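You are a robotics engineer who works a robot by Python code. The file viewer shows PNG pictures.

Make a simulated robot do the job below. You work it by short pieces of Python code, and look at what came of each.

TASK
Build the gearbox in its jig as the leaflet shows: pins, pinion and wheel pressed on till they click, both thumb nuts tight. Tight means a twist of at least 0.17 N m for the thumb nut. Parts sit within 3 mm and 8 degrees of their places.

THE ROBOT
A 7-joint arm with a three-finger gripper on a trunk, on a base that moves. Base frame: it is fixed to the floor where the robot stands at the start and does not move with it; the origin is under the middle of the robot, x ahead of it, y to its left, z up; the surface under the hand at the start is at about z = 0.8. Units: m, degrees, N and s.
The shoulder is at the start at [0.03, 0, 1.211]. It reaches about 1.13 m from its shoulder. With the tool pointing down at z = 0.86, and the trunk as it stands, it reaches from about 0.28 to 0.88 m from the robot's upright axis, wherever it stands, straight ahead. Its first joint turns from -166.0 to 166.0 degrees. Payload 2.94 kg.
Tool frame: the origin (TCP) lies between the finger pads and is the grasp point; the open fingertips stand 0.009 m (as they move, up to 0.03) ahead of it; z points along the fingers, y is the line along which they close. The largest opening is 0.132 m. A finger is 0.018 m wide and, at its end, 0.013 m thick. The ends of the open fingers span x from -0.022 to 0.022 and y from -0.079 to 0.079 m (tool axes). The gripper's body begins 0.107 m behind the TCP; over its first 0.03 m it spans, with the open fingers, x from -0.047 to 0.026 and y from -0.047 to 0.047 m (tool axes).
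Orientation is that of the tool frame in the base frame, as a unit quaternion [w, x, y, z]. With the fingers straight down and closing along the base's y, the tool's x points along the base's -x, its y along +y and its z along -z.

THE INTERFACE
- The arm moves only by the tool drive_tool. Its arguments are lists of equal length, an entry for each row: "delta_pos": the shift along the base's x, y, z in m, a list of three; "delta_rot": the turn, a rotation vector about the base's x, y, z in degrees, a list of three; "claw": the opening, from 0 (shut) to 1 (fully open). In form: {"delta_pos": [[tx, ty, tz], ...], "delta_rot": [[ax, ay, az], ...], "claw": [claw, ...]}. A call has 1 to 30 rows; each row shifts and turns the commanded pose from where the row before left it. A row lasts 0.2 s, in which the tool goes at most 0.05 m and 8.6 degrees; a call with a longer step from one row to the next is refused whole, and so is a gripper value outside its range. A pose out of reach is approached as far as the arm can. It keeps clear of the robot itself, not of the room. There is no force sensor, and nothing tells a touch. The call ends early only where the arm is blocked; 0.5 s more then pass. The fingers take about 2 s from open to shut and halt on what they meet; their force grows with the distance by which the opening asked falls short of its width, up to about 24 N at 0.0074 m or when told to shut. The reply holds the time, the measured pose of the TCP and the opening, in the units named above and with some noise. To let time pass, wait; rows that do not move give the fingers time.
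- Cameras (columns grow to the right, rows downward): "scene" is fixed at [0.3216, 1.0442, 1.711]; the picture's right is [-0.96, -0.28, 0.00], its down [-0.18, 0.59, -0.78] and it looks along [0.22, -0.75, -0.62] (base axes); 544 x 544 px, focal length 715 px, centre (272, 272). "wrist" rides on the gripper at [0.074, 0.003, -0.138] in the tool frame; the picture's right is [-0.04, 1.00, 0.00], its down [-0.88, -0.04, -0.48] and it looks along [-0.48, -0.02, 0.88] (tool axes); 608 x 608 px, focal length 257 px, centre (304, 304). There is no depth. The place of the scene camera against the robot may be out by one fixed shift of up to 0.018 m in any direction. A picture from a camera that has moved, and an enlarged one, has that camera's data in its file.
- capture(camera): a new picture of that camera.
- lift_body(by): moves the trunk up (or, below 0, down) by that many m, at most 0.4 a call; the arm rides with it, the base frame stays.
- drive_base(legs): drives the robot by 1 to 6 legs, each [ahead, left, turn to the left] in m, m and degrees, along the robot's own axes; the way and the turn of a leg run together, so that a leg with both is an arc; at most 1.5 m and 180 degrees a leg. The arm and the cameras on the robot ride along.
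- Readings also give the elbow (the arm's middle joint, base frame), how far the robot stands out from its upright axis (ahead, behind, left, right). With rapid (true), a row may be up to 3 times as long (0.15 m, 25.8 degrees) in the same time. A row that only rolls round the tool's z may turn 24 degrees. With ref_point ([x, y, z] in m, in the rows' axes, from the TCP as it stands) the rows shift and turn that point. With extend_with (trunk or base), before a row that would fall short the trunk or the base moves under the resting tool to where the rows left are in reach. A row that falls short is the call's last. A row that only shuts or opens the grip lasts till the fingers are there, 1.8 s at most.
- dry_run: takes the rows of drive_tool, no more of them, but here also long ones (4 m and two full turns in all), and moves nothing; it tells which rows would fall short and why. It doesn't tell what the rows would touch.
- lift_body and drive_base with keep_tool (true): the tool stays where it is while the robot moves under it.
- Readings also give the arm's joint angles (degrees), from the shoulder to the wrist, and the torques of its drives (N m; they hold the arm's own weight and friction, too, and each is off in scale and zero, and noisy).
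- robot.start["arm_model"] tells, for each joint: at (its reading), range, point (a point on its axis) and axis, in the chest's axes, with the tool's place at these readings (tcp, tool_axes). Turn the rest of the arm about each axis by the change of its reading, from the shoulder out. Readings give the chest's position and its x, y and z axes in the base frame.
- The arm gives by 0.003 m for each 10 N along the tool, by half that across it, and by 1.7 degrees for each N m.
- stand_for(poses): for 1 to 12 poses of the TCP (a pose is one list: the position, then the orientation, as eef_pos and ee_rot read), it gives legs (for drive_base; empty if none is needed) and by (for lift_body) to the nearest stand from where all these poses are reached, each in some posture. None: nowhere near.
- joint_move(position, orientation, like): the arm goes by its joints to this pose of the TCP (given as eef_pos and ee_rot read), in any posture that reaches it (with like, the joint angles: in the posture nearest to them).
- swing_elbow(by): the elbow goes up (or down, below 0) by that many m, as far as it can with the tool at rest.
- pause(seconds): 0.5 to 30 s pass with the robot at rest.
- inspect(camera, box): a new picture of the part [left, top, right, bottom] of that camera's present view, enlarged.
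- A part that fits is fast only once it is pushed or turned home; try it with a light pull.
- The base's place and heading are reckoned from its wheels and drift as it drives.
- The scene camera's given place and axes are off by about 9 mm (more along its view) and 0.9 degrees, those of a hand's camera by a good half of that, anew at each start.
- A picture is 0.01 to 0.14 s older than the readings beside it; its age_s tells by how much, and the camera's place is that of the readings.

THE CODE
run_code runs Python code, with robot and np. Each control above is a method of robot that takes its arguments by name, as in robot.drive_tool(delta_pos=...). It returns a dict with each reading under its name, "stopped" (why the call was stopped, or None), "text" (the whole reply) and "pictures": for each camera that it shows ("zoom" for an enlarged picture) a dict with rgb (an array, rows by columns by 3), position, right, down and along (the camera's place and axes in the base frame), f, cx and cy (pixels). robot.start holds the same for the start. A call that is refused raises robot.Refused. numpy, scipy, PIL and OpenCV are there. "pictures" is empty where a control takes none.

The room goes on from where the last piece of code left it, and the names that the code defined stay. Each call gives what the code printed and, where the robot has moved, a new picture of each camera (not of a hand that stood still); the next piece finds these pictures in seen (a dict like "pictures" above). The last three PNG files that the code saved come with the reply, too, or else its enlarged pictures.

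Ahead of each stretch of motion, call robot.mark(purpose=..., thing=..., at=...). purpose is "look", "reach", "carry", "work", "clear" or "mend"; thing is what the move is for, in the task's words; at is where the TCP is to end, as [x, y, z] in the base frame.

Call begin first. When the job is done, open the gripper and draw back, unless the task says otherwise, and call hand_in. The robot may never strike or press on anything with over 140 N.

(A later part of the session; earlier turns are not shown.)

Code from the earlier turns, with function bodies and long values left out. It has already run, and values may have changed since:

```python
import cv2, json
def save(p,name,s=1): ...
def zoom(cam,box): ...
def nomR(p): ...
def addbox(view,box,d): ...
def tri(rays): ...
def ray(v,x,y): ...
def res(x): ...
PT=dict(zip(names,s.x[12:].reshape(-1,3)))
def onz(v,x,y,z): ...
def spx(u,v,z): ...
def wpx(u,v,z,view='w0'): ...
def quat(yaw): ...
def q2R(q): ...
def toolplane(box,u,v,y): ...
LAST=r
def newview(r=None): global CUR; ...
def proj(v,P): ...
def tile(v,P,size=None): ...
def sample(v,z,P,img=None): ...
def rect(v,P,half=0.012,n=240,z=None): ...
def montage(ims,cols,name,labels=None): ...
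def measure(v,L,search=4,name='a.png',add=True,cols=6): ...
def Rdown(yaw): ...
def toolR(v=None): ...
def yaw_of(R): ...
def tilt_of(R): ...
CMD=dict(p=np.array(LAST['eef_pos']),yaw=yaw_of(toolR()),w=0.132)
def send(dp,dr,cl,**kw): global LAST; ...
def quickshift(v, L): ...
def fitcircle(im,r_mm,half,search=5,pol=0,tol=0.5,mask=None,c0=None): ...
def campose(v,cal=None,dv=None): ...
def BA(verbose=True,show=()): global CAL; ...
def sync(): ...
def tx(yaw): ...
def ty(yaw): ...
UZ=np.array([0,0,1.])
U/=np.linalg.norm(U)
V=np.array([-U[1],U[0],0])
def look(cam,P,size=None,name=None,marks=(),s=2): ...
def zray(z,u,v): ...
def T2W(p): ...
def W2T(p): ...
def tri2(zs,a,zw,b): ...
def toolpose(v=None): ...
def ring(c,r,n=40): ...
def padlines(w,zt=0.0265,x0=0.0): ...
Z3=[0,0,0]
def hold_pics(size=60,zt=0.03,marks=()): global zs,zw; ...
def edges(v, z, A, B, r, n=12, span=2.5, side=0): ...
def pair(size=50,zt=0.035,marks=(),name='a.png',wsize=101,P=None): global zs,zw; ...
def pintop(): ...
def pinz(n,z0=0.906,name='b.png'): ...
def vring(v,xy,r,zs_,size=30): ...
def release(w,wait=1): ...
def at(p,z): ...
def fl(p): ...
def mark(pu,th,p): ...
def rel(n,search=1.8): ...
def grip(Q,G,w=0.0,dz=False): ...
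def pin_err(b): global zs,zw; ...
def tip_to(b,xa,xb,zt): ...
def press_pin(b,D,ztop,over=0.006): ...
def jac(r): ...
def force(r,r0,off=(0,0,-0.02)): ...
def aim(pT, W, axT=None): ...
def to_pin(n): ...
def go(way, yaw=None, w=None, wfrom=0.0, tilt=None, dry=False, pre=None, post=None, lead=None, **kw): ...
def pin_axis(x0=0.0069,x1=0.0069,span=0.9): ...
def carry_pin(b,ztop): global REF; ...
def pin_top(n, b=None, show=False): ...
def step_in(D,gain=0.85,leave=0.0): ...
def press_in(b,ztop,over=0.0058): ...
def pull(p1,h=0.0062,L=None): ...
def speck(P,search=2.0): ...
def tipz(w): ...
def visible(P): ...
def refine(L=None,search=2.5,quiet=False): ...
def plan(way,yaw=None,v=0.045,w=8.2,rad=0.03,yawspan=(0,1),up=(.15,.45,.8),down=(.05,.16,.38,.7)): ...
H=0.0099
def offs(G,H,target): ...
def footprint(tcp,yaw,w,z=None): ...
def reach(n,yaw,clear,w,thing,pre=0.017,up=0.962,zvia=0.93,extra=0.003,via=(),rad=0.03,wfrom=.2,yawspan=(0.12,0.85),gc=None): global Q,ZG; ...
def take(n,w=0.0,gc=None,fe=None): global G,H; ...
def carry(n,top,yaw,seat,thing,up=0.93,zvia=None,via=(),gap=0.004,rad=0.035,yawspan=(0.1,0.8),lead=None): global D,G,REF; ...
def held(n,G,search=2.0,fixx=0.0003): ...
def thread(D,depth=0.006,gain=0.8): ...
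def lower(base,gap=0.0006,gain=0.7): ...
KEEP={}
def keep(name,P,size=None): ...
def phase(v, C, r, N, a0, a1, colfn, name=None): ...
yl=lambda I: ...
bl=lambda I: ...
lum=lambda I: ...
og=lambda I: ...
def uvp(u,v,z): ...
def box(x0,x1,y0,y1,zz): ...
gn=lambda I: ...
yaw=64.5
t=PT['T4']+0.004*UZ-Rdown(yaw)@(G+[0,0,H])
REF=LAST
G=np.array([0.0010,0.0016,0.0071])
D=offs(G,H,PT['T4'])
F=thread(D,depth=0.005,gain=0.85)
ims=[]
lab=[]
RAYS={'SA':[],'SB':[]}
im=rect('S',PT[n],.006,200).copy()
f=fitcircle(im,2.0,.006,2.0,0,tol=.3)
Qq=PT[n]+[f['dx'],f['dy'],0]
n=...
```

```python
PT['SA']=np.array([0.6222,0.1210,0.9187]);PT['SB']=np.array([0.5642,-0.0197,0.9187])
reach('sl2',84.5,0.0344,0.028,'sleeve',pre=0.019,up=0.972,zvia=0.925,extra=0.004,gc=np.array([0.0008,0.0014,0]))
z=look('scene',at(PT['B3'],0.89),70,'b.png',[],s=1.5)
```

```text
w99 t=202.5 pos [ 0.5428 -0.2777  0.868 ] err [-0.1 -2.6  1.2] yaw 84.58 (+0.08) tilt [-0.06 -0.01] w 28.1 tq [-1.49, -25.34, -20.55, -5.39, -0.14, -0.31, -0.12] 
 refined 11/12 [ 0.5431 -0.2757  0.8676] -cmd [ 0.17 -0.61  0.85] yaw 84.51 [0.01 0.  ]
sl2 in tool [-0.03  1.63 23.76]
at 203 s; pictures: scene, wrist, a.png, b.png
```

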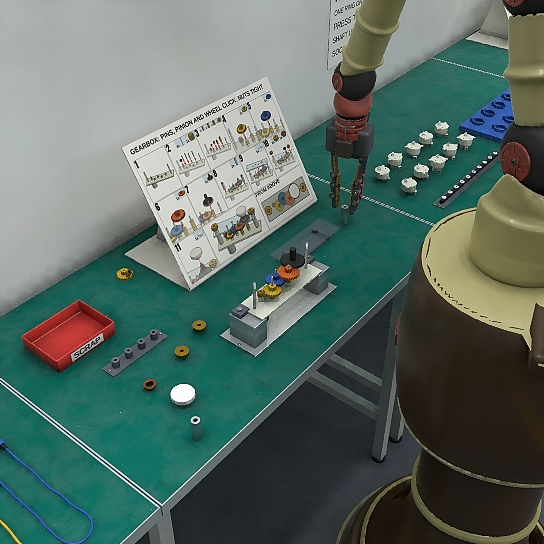

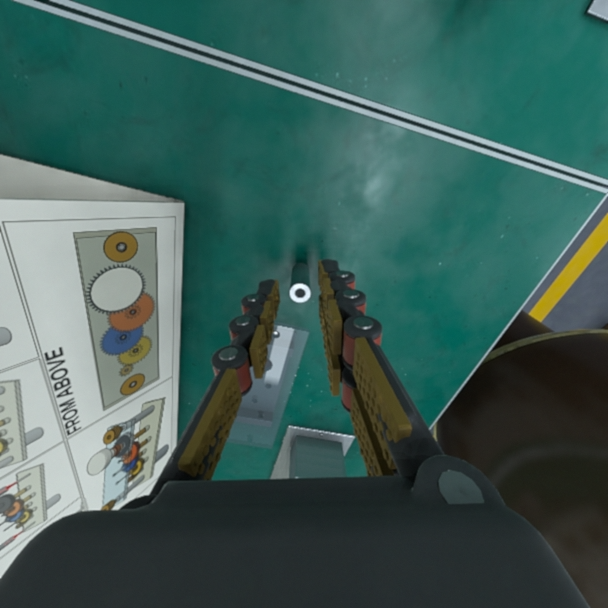

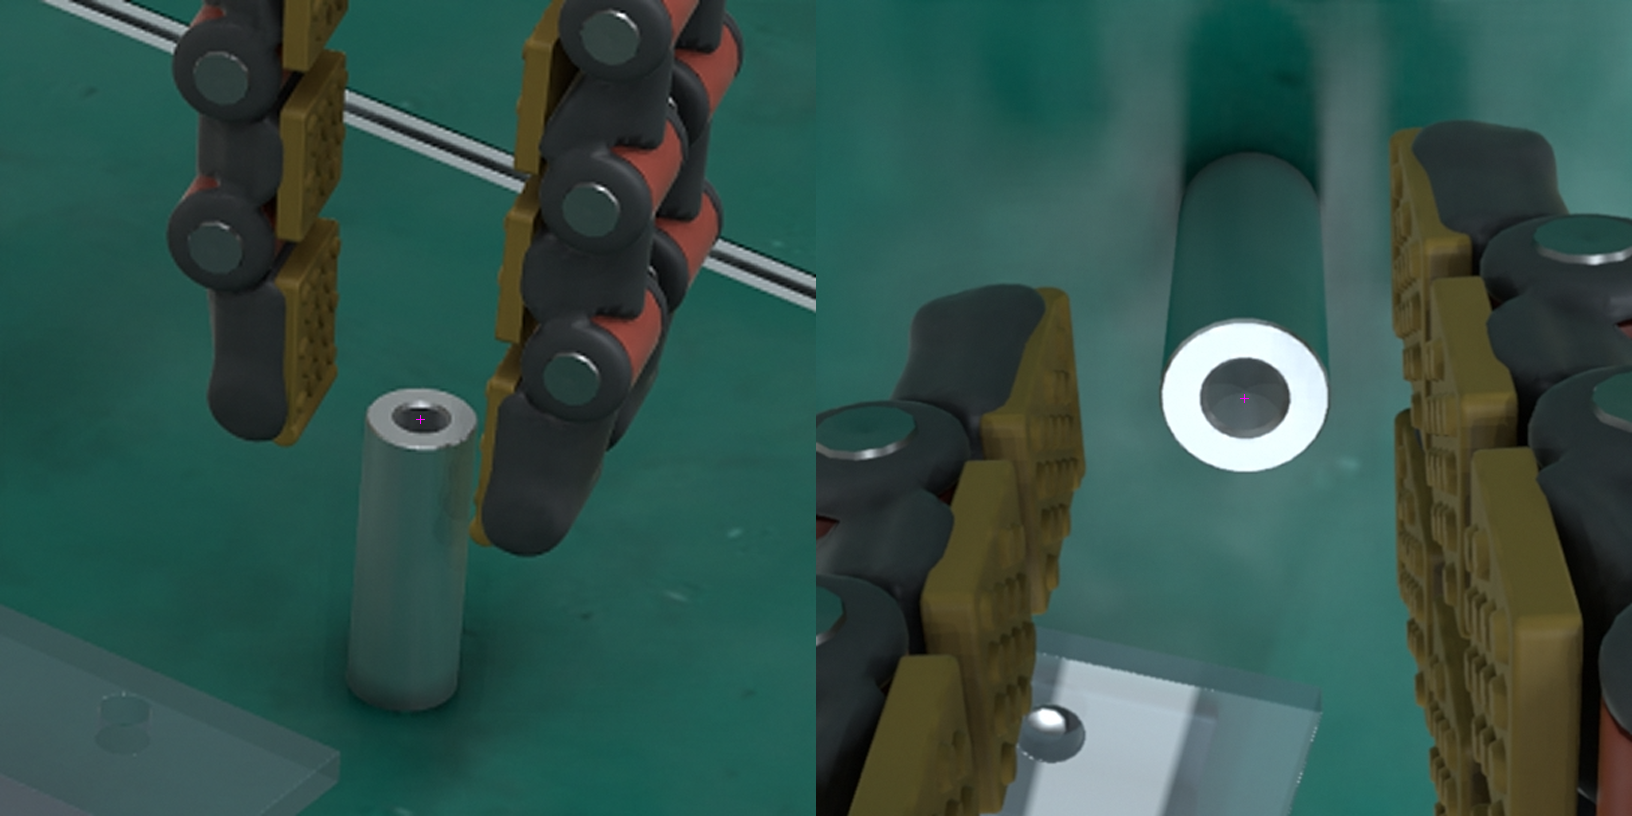

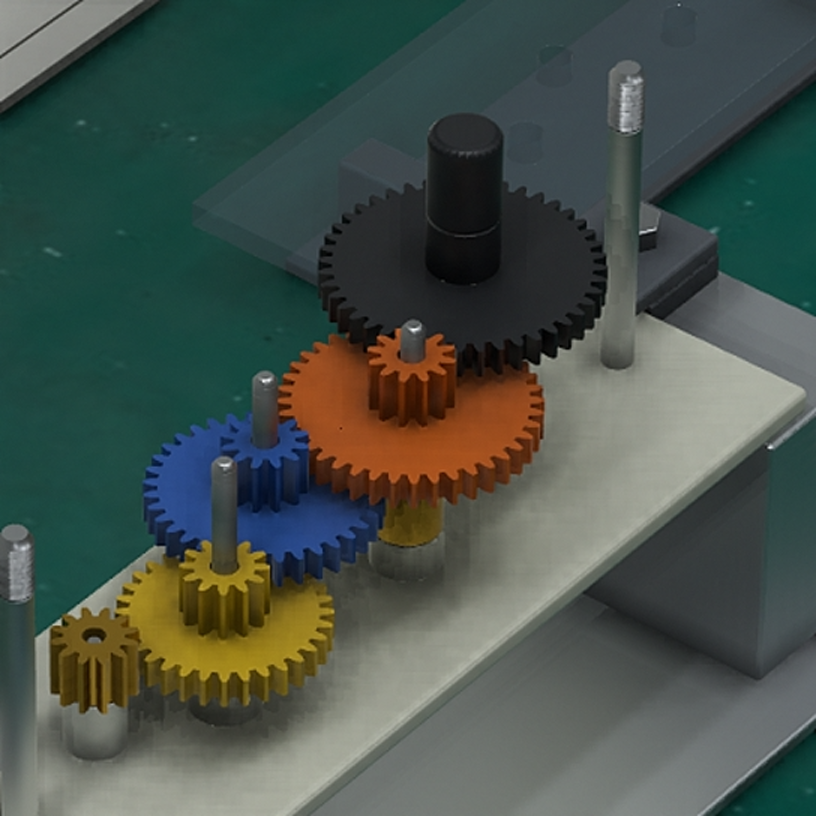

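```python
keep('cov4',[0.555,-0.225,0.817],101)
take('sl2',gc=np.array([0.0008,0.0014,0]),fe=(4.0,1))
pair(60,zt=.04,marks=[ring(T2W(G),.004),ring(T2W(G)-H*UZ,.0075)],name='c.png')
```

```text
corr [-0.1482  0.8482 -4.8464]
w100 t=203.8 pos [ 0.5429 -0.2764  0.8626] err [ 0.1 -2.1  0.7] yaw 84.50 (+0.00) tilt [-0.03  0.1 ] w 12.6 tq [-1.14, -25.2, -20.94, -5.41, -0.11, -0.22, -0.1] 
 refined 11/11 [ 0.5428 -0.2741  0.8629] -cmd [0.06 0.13 0.97] yaw 84.52 [0.   0.02]
sl2 in tool [ 0.8   1.51 18.22] r 3.94 f 1.00
at 204 s; pictures: scene, wrist, c.png
```

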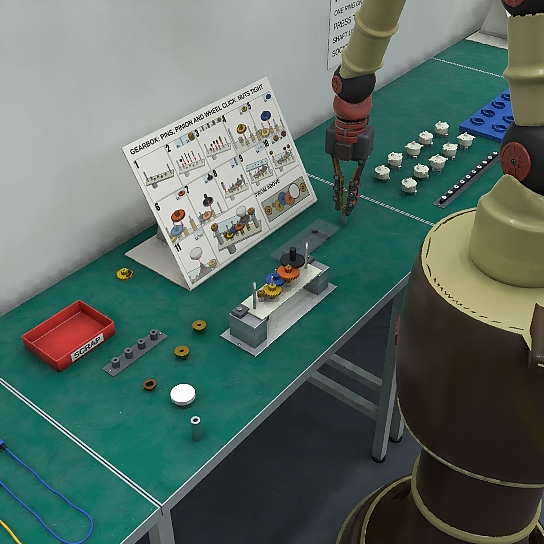

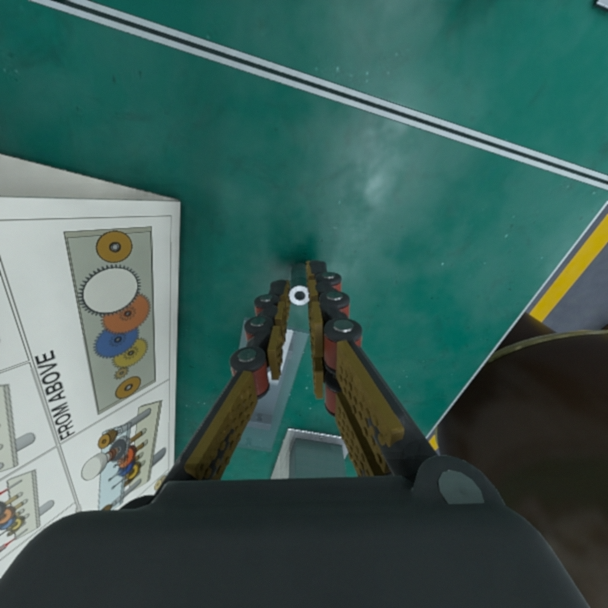

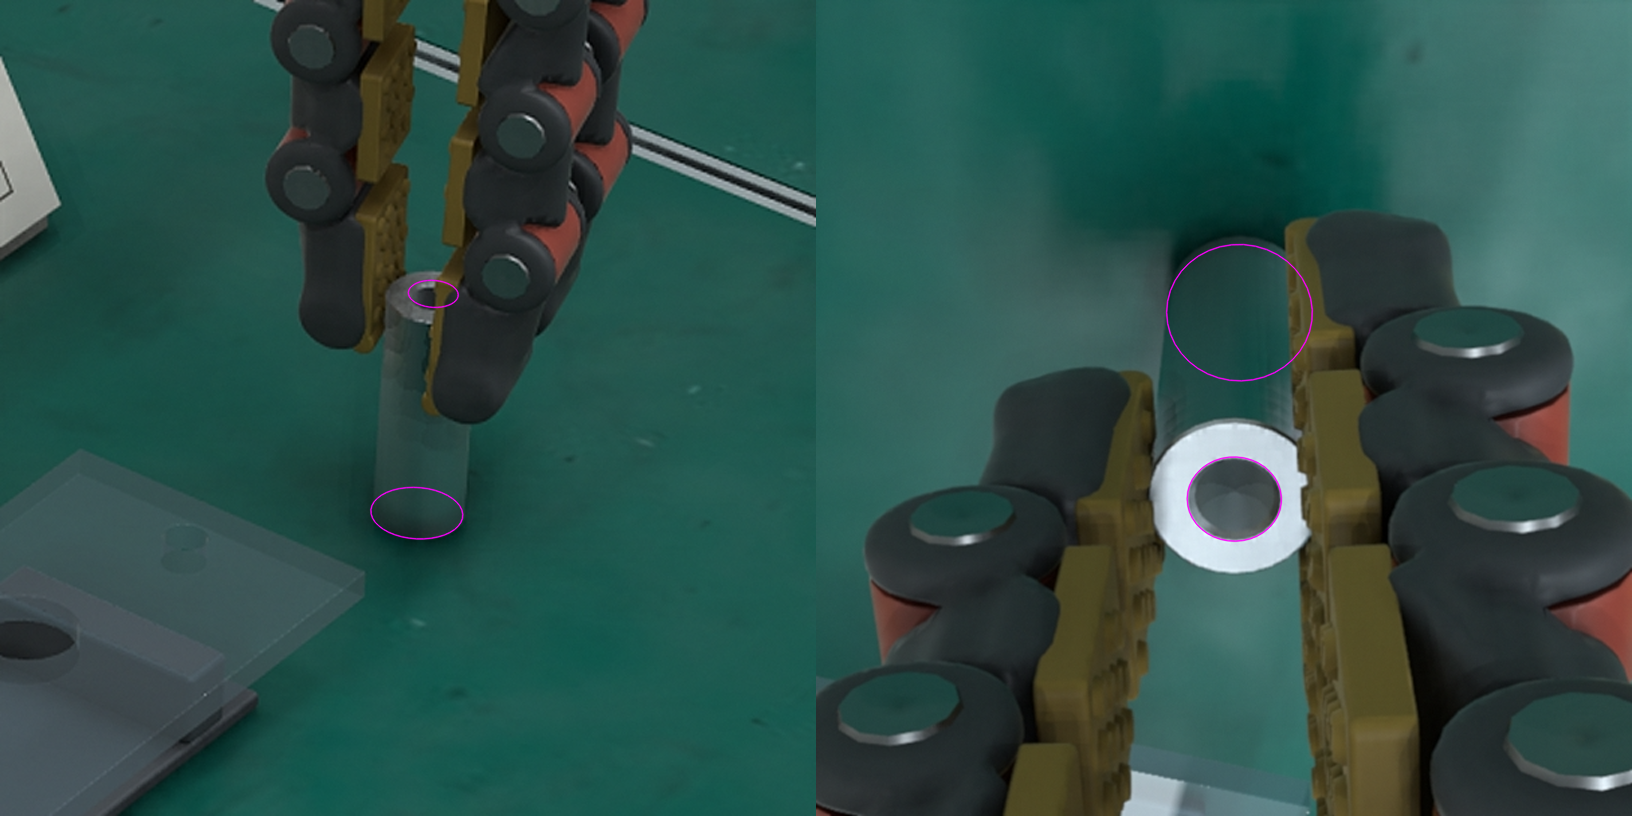

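```python
carry('sl2',PT['SB'],84.5,0.8596,'sleeve',up=0.94,zvia=1.008)
pair(45,zt=.05,marks=[ring(T2W(G),.004),ring(T2W(G)-H*UZ,.0075),ring(PT['SB'],.002)])
```

```text
w101 t=207.4 pos [ 0.5663 -0.0212  0.9844] err [ 0.5 -2.2  0.9] yaw 84.51 (+0.01) tilt [-0.07 -0.01] w 12.6 tq [-1.19, -15.49, -18.66, -6.5, -0.1, -0.27, -0.06] 
 refined 19/20 [ 0.5667 -0.019   0.9848] -cmd [0.9  0.08 1.28] yaw 84.50 [-0.    0.06]
sl2 in tool [ 0.8   1.55 18.21] r 3.92 f 1.00
to target [-0.85 -0.09 -5.29]
at 207 s; pictures: scene, wrist, a.png
```

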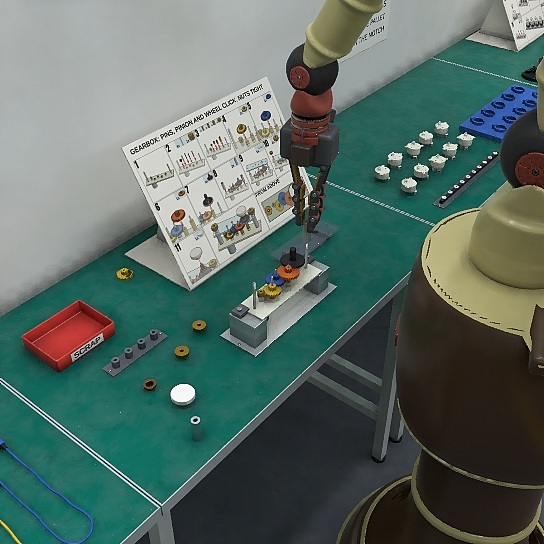

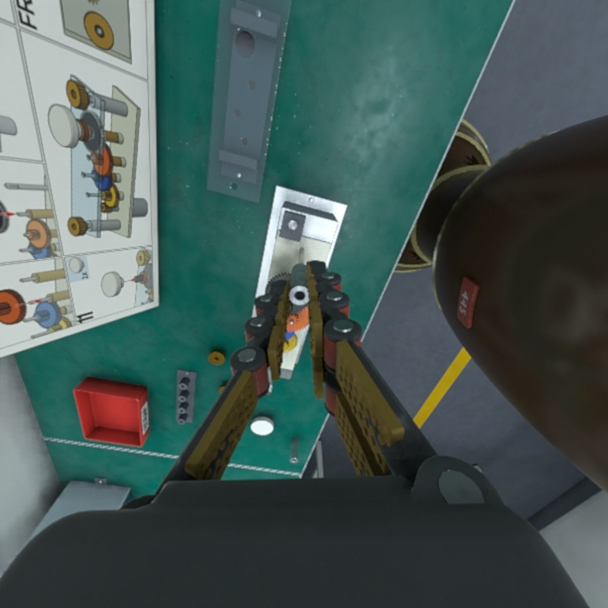

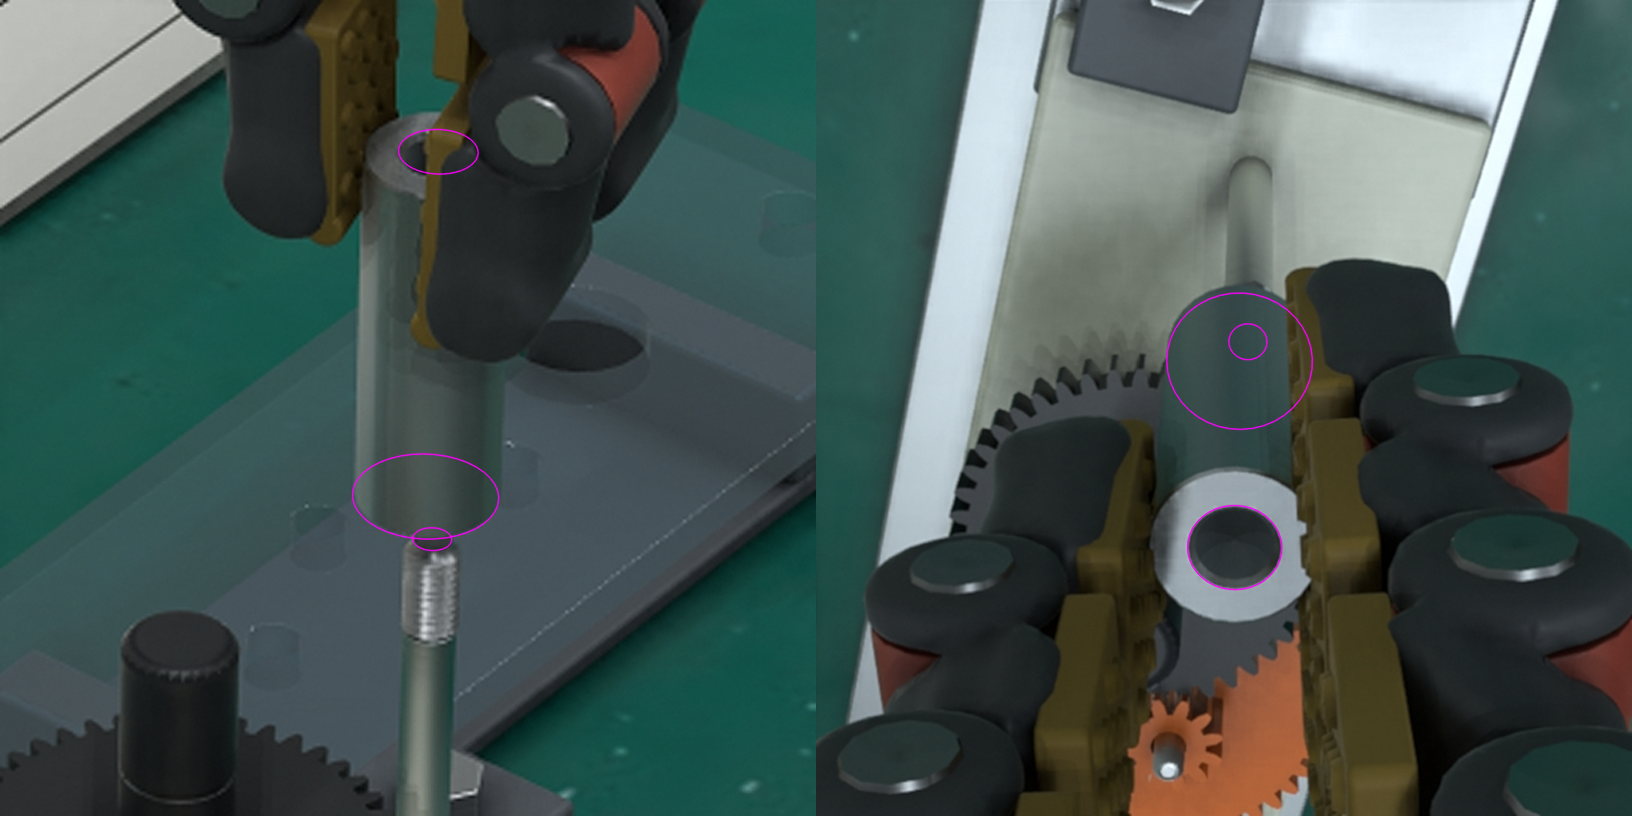

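```python
keep('covA',[0.60,-0.095,0.817],101);keep('covM',[0.578,-0.15,0.817],101);keep('covB',[0.556,-0.205,0.817],101)
G=G+[0.0004,0,0.0003];D=offs(G,H,PT['SB'])
F=thread(D,depth=0.008,gain=0.85);offs(G,H,PT['SB'])
if abs(F[2])<2.5 and np.hypot(F[0],F[1])<2.5: lower(at(PT['SB'],0.8596),gap=0.0028)
pair(50,zt=.03)
```

```text
to target [-0.81  0.31 -4.99]
w102 t=209.1 pos [ 0.5651 -0.0206  0.9705] err [ 0.  -1.8  0. ] yaw 84.40 (-0.10) tilt [0.05 0.12] w 12.6 tq [-1.31, -14.71, -18.42, -6.85, -0.16, -0.28, -0.11] 
 refined 20/22 [ 0.5659 -0.0189  0.972 ] -cmd [ 0.82 -0.08  1.52] yaw 84.50 [-0.06  0.05]
F [-0.3  0.2  0.8]
to target [-0.04  0.22  7.75]
w103 t=211.2 pos [ 0.5656 -0.0213  0.924 ] err [ 0.5 -2.7  2. ] yaw 84.48 (-0.02) tilt [-0.02  0.02] w 12.6 tq [-1.45, -16.39, -18.31, -5.78, -0.13, -0.34, -0.15] 
 refined 20/21 [ 0.5662 -0.0191  0.9234] -cmd [ 1.15 -0.52  1.45] yaw 84.50 [-0.02  0.09]
F [ 0.2 -0.3  0.1]
to target [-0.33  0.5  -2.72]
at 211 s; pictures: scene, wrist, a.png
```

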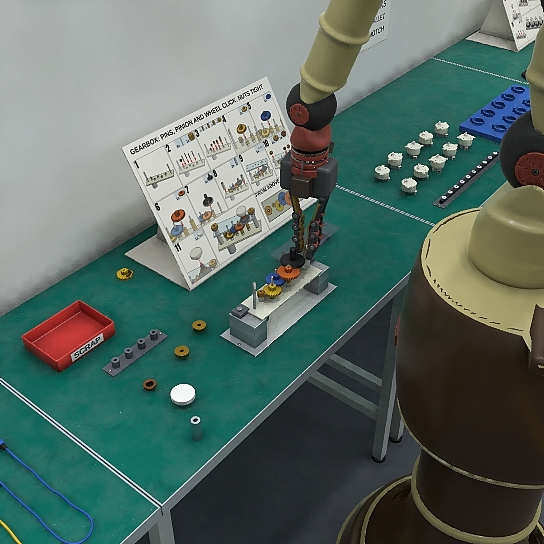

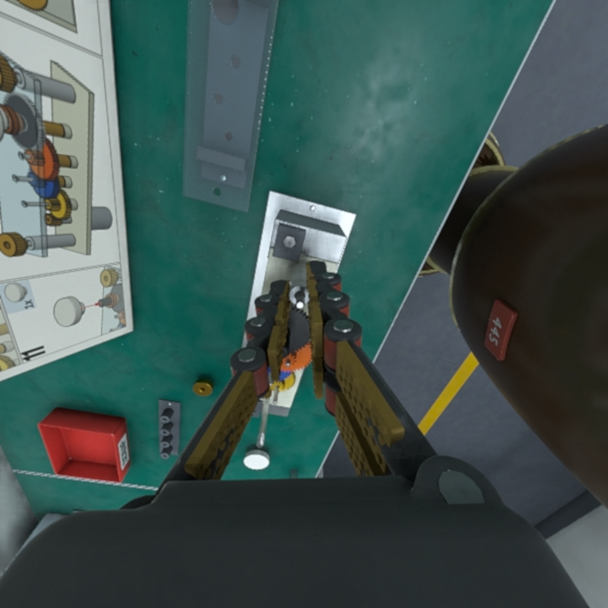

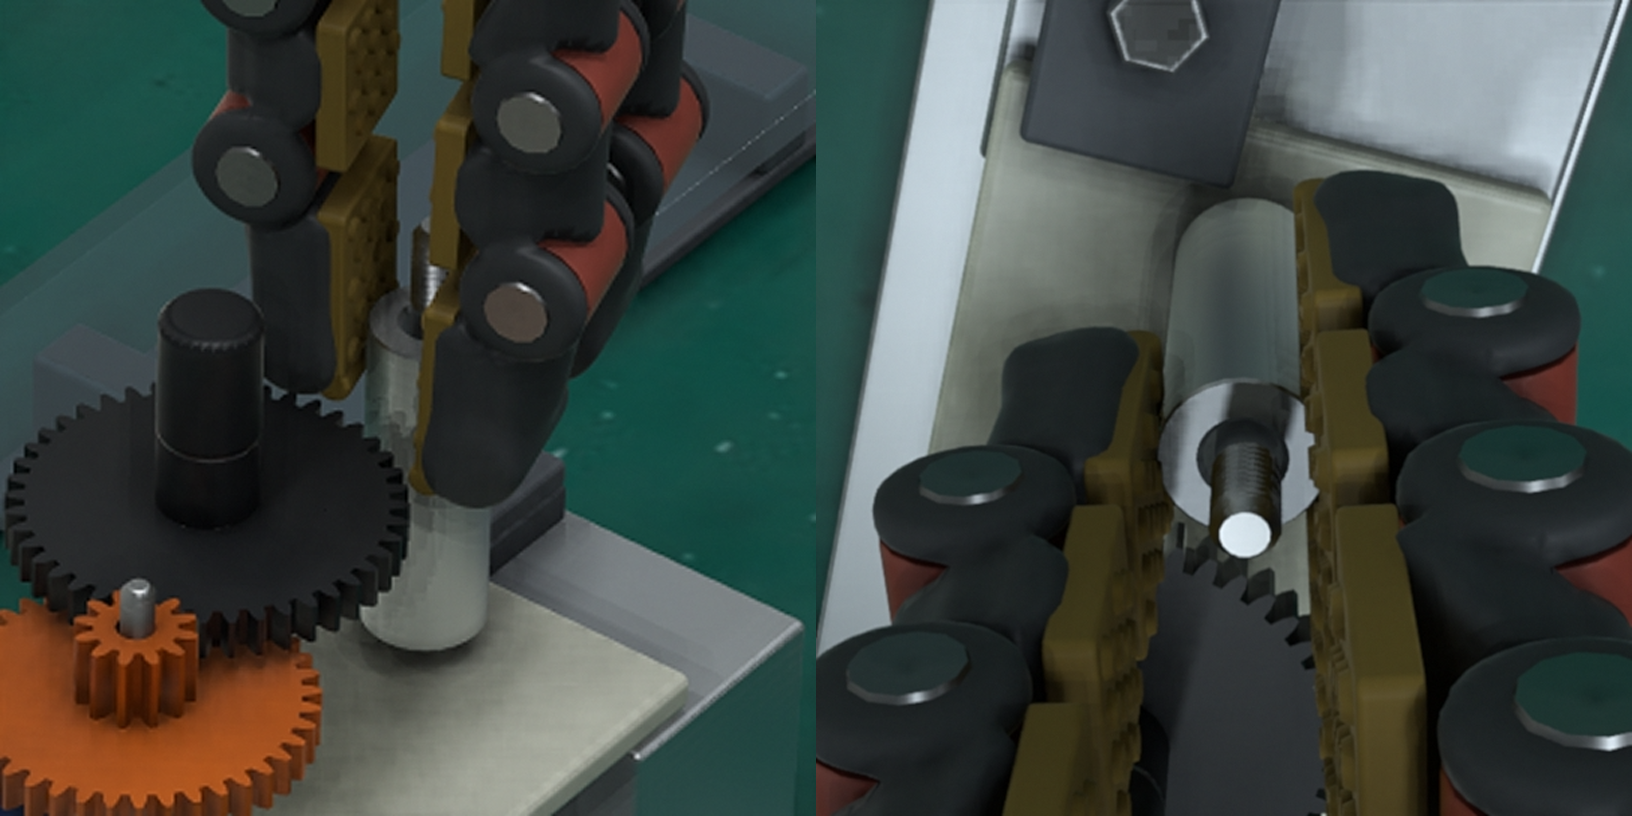

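```python
reach('sl1',67.65,0.027,0.028,'sleeve',pre=0.020,up=0.978,zvia=0.93,extra=0.004,gc=np.array([0.0008,0.0015,0]))
z=look('scene',at(PT['B3'],0.89),80,'b.png',[ring(at(PT['SB'],0.9021),.0075),ring(at(PT['T4'],0.9245),.005)],s=1.5)
```

```text
w104 t=215.7 pos [0.6378 0.3768 0.8606] err [-0.1 -1.2  1.2] yaw 67.74 (+0.09) tilt [-0.09  0.04] w 27.7 tq [-1.69, -27.11, -21.29, -6.2, -0.03, -0.21, -0.11] 
 refined 23/26 [0.6397 0.3788 0.8606] -cmd [1.82 0.82 1.2 ] yaw 67.87 [-0.09 -0.  ]
sl1 in tool [ 1.92  2.88 16.76]
at 216 s; pictures: scene, wrist, a.png, b.png
```

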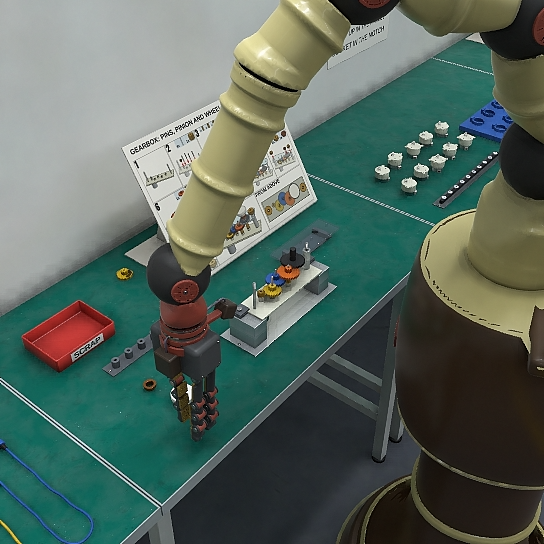

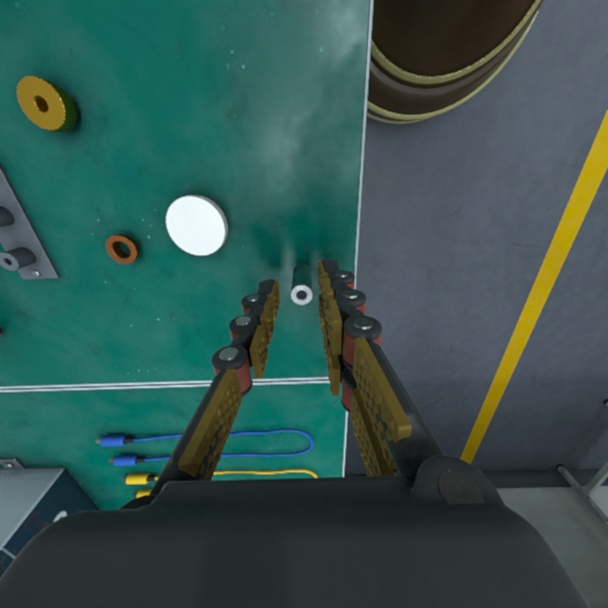

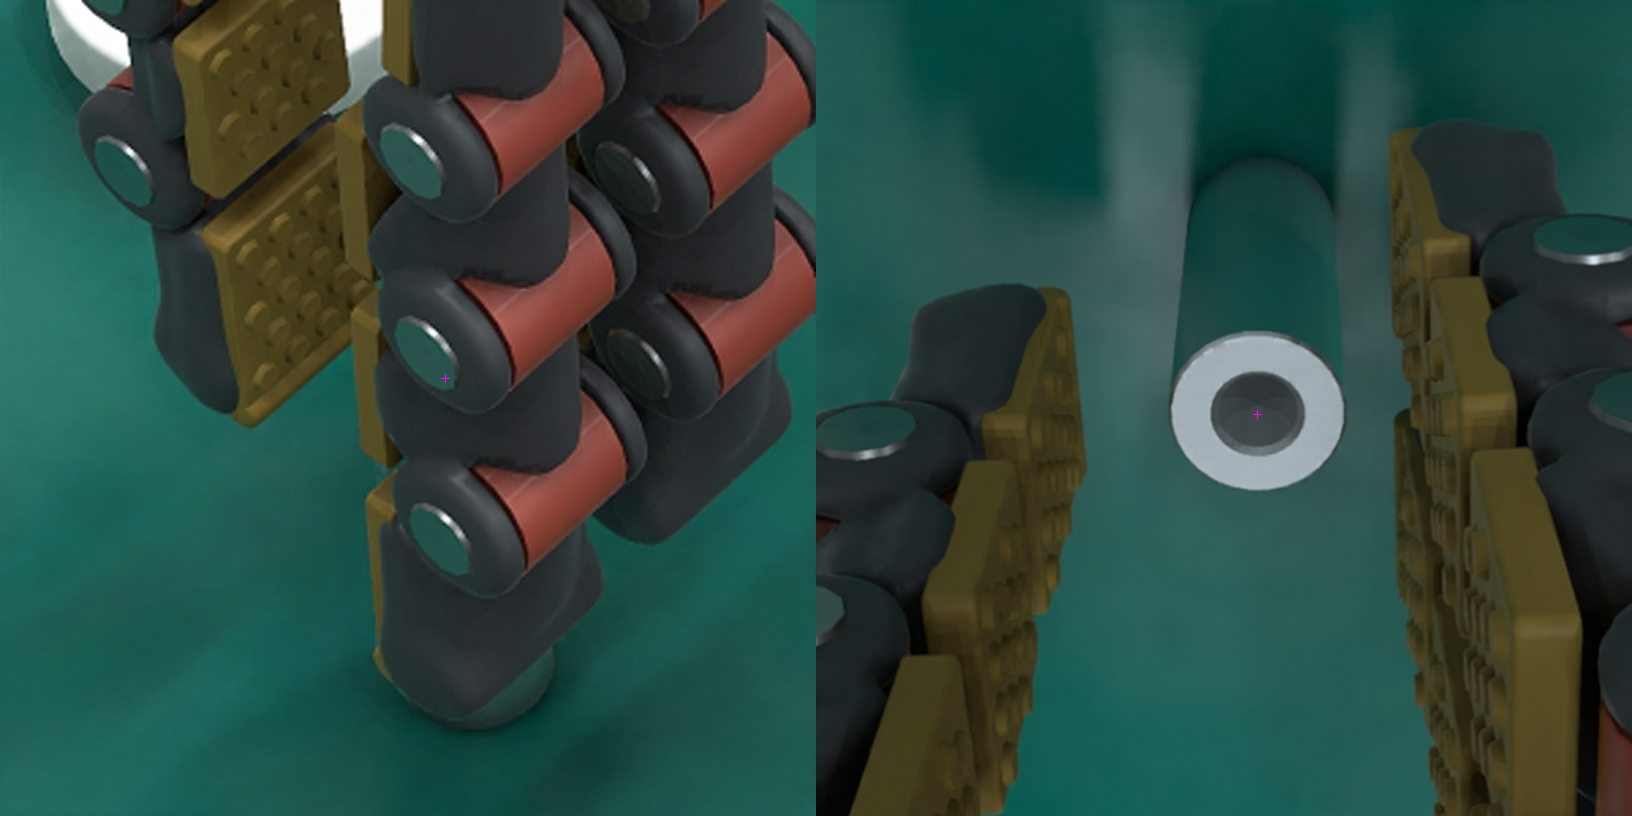

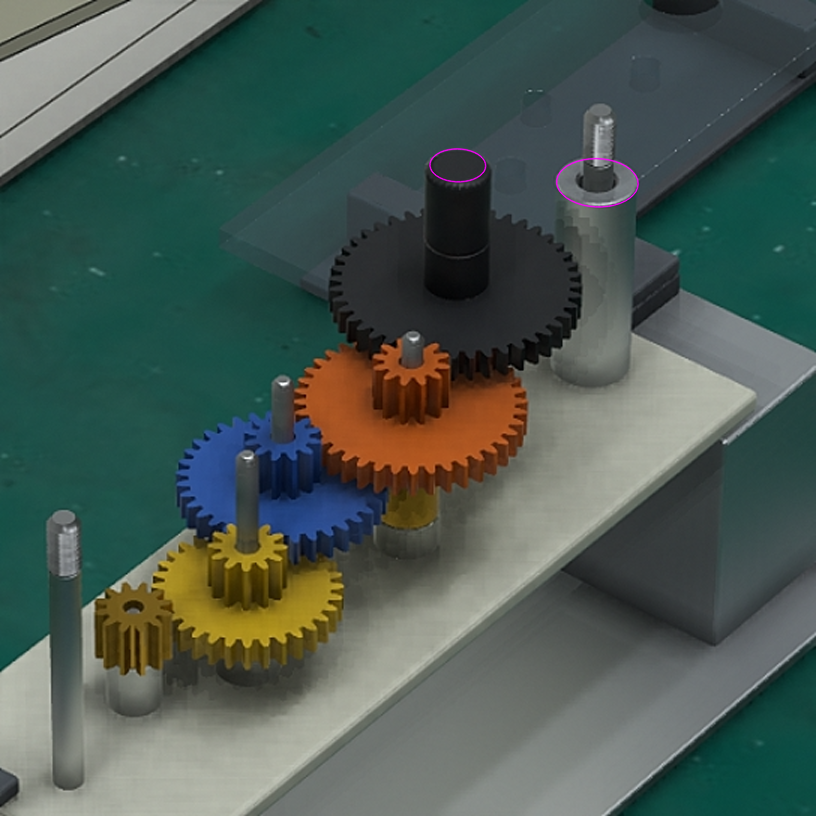

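```python
take('sl1',gc=np.array([0.0008,0.0015,0]),fe=(4.0,1))
pair(60,zt=.035,marks=[ring(T2W(G),.004),ring(T2W(G)-H*UZ,.0075)],name='c.png')
```

```text
corr [-1.6938 -0.5229 -5.1976]
w105 t=217.4 pos [0.6364 0.3759 0.8566] err [ 0.2 -1.6  2.4] yaw 67.81 (+0.16) tilt [-0.13  0.03] w 12.8 tq [-1.23, -27.05, -21.93, -6.02, -0.04, -0.2, -0.13] 
 refined 24/25 [0.6381 0.3781 0.8558] -cmd [1.89 0.56 1.57] yaw 67.87 [-0.14  0.04]
sl1 in tool [ 0.8   1.51 12.34] r 3.99 f 1.00
at 217 s; pictures: scene, wrist, c.png
```

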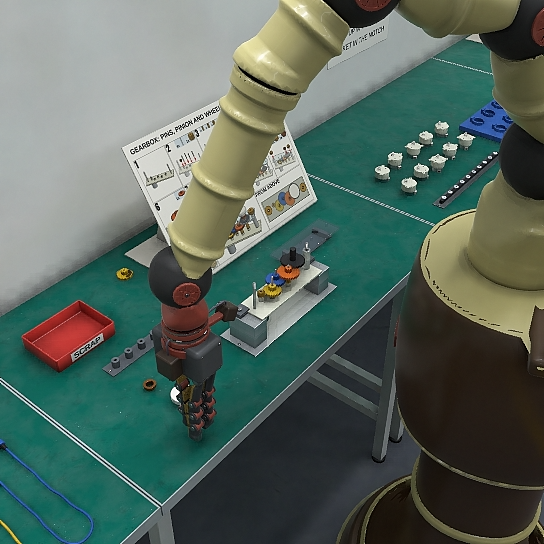

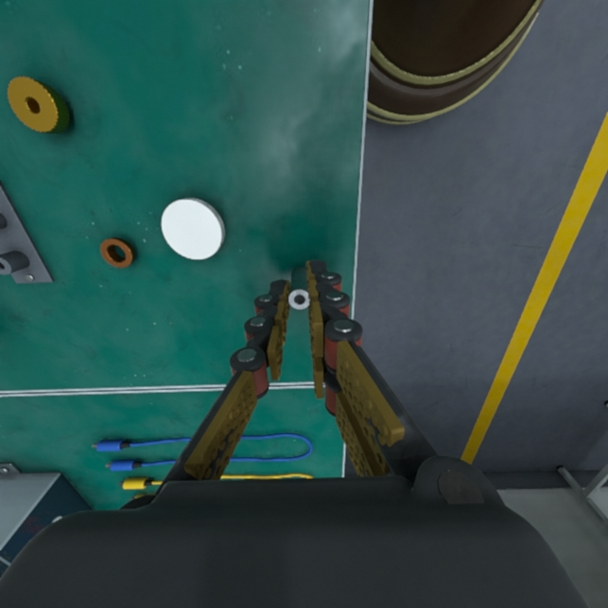

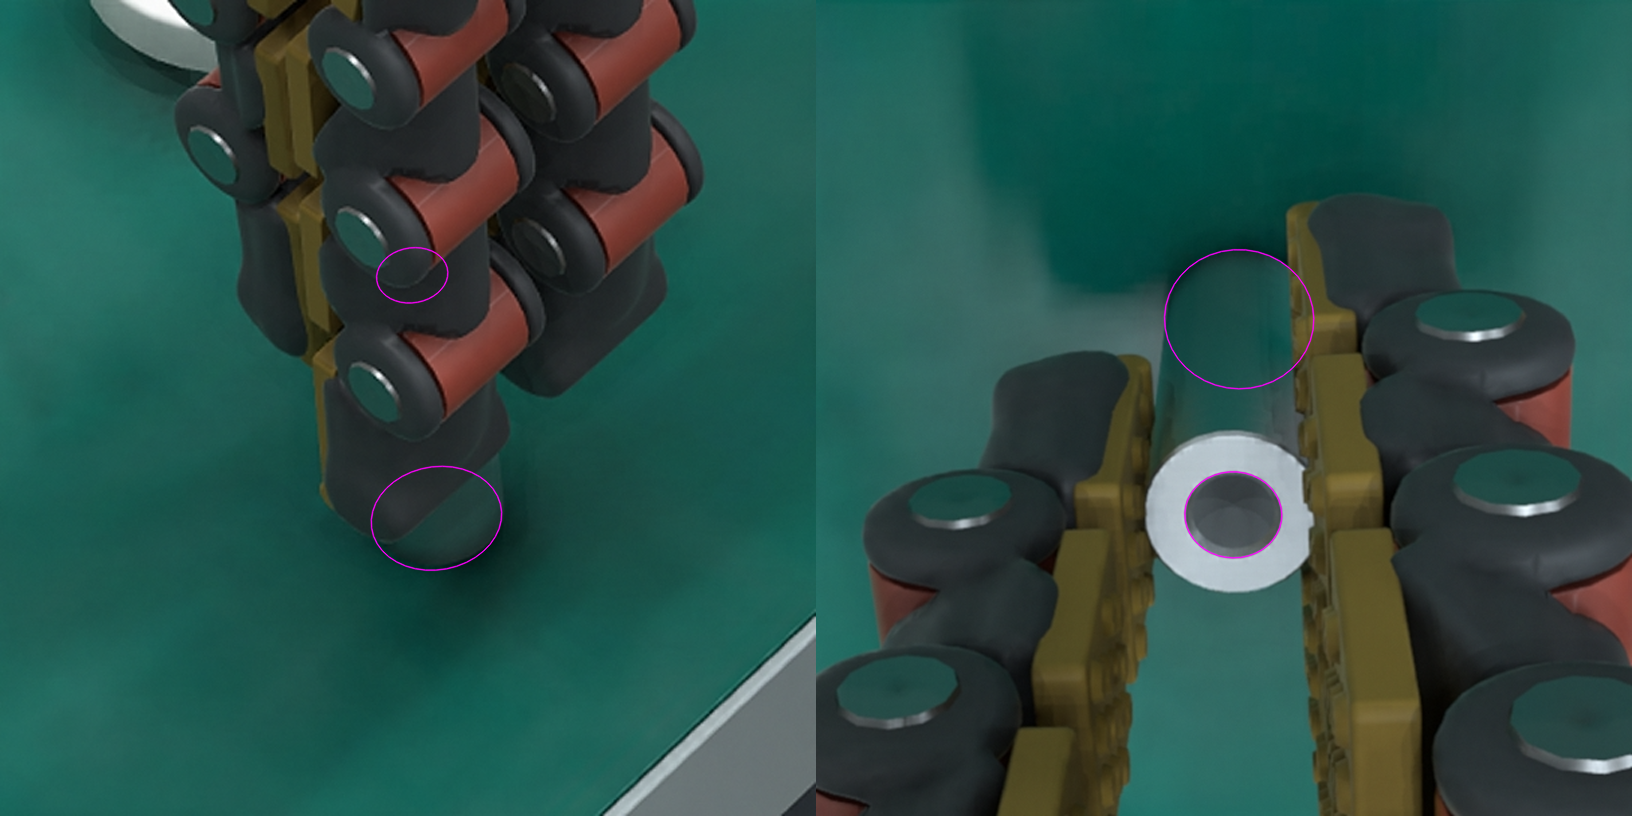

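```python
carry('sl1',PT['SA'],67.65,0.8596,'sleeve',up=0.94,zvia=1.003)
pair(45,zt=.05,marks=[ring(T2W(G),.004),ring(T2W(G)-H*UZ,.0075),ring(PT['SA'],.002)])
```

```text
w106 t=220.7 pos [0.6243 0.1193 0.9791] err [ 0.4 -1.9  1.5] yaw 67.79 (+0.14) tilt [-0.19 -0.01] w 12.4 tq [-0.94, -18.09, -20.02, -7.46, 0.01, -0.23, -0.15] 
 refined 15/17 [0.6257 0.1204 0.9789] -cmd [ 1.84 -0.76  1.29] yaw 67.89 [-0.13 -0.  ]
sl1 in tool [ 0.8   1.43 15.38] r 3.89 f 1.00
to target [-1.91  0.83 -2.26]
at 221 s; pictures: scene, wrist, a.png
```

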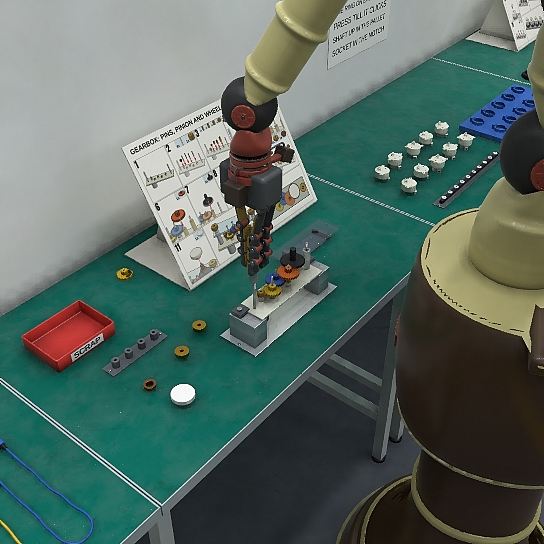

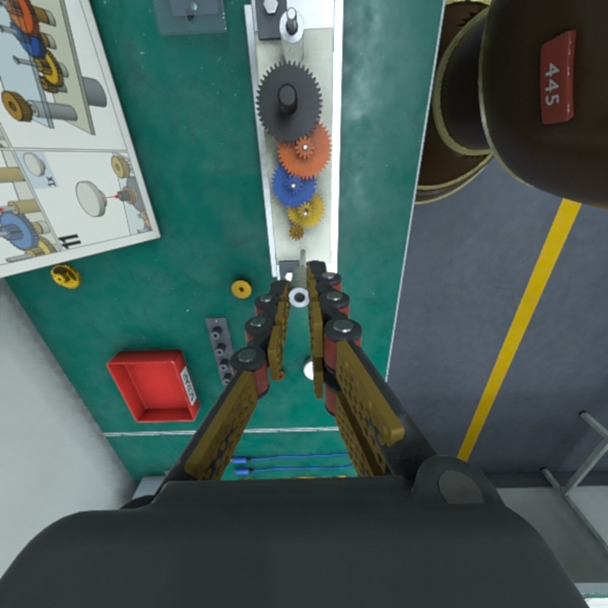

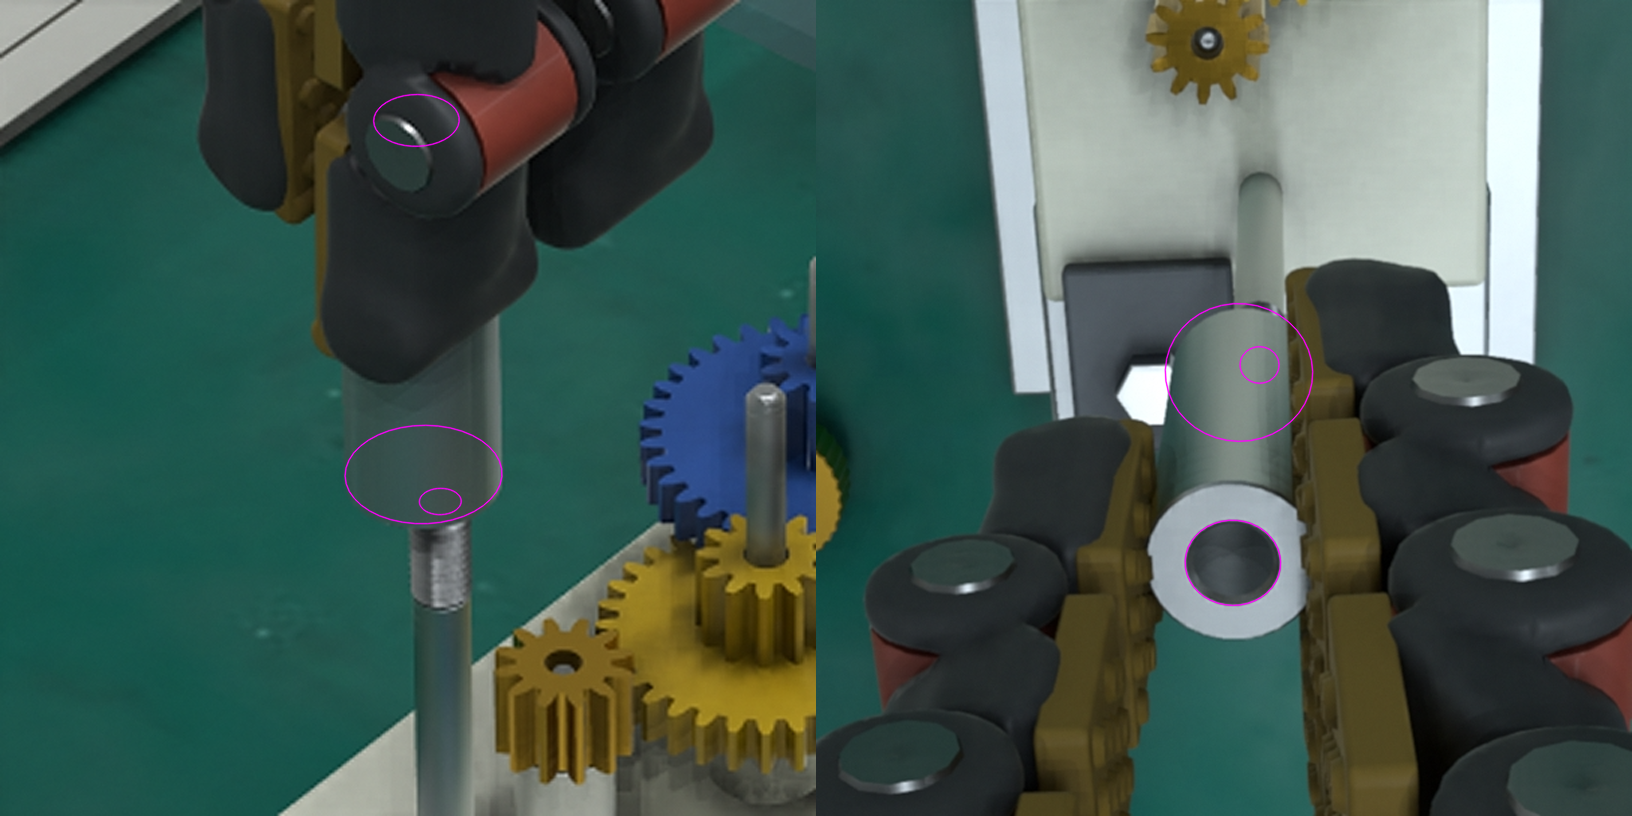

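```python
ims=[]
for n in ['T1','T2','T3']:
    X,i=pin_top(n);ims+=i;PT[n+'n']=X
P=at(PT['T4'],0.9245);im=rect(CUR,P,.009,200).copy();f=fitcircle(im,4.7,.009,2,0,tol=.4);im2=rect('S',P,.009,200).copy();g=fitcircle(im2,4.7,.009,2,0,tol=.4)
X=tri([ray(CUR,*proj(CUR,P+[f['dx'],f['dy'],0])),ray('S',*proj('S',P+[g['dx'],g['dy'],0]))]);print('shaft',X,f['r'],g['r']);PT['SH']=X
for i,ff in((im,f),(im2,g)): cv2.circle(i,(int(ff['c'][0]*16),int(ff['c'][1]*16)),int(ff['c'][2]*16),(255,0,0),1,cv2.LINE_AA,4)
montage(ims+[im,im2],4,'b.png')
d=at(D,0)*0.9
send([d*.8,d*.2-.0008*UZ,-.002*UZ,-.003*UZ,-.003*UZ],[Z3]*5,[0]*5);refine();F=force(LAST,REF);print(F);G=held('sl1',G);offs(G,H,PT['SA'])
if abs(F[2])<2.5 and np.hypot(F[0],F[1])<2.5: lower(at(PT['SA'],0.8596),gap=0.0004)
pair(50,zt=.03)
```

```text
T1 [0.6016 0.0809 0.9063] lean [ 0.62 -1.42] r 0.92 1.29
T2 [0.6015 0.0588 0.9063] lean [-0.35  0.41] r 0.92 1.33
T3 [0.5829 0.0399 0.9063] lean [-0.53 -0.18] r 0.92 1.32
shaft [0.5823 0.0123 0.9248] 4.447826456004414 4.783329298381522
w107 t=222.0 pos [0.6223 0.1198 0.9693] err [ 0.1 -2.1  0.5] yaw 67.93 (+0.28) tilt [-0.27 -0.02] w 12.4 tq [-1.44, -18.66, -19.98, -6.69, 0.15, -0.09, -0.14] 
 refined 14/17 [0.624  0.1215 0.9697] -cmd [ 1.85 -0.46  0.9 ] yaw 67.90 [-0.25  0.02]
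[ 0.9 -1.  -0.6]
sl1 in tool [ 0.8   1.46 15.29] r 3.96 f 1.00
to target [-0.17 -0.2   6.85]
w108 t=224.0 pos [0.6224 0.1195 0.9165] err [ 0.3 -2.3 -0.4] yaw 67.89 (+0.24) tilt [-0.1  -0.01] w 12.4 tq [-2.75, -18.74, -19.02, -5.46, 0.1, -0.06, -0.09] 
 refined 17/18 [0.6238 0.1216 0.9177] -cmd [ 1.78 -0.15  0.79] yaw 67.88 [-0.17 -0.03]
F [ 1.7 -2.6  0.6]
to target [ 0.   -0.39 -0.3 ]
at 224 s; pictures: scene, wrist, b.png, a.png
```

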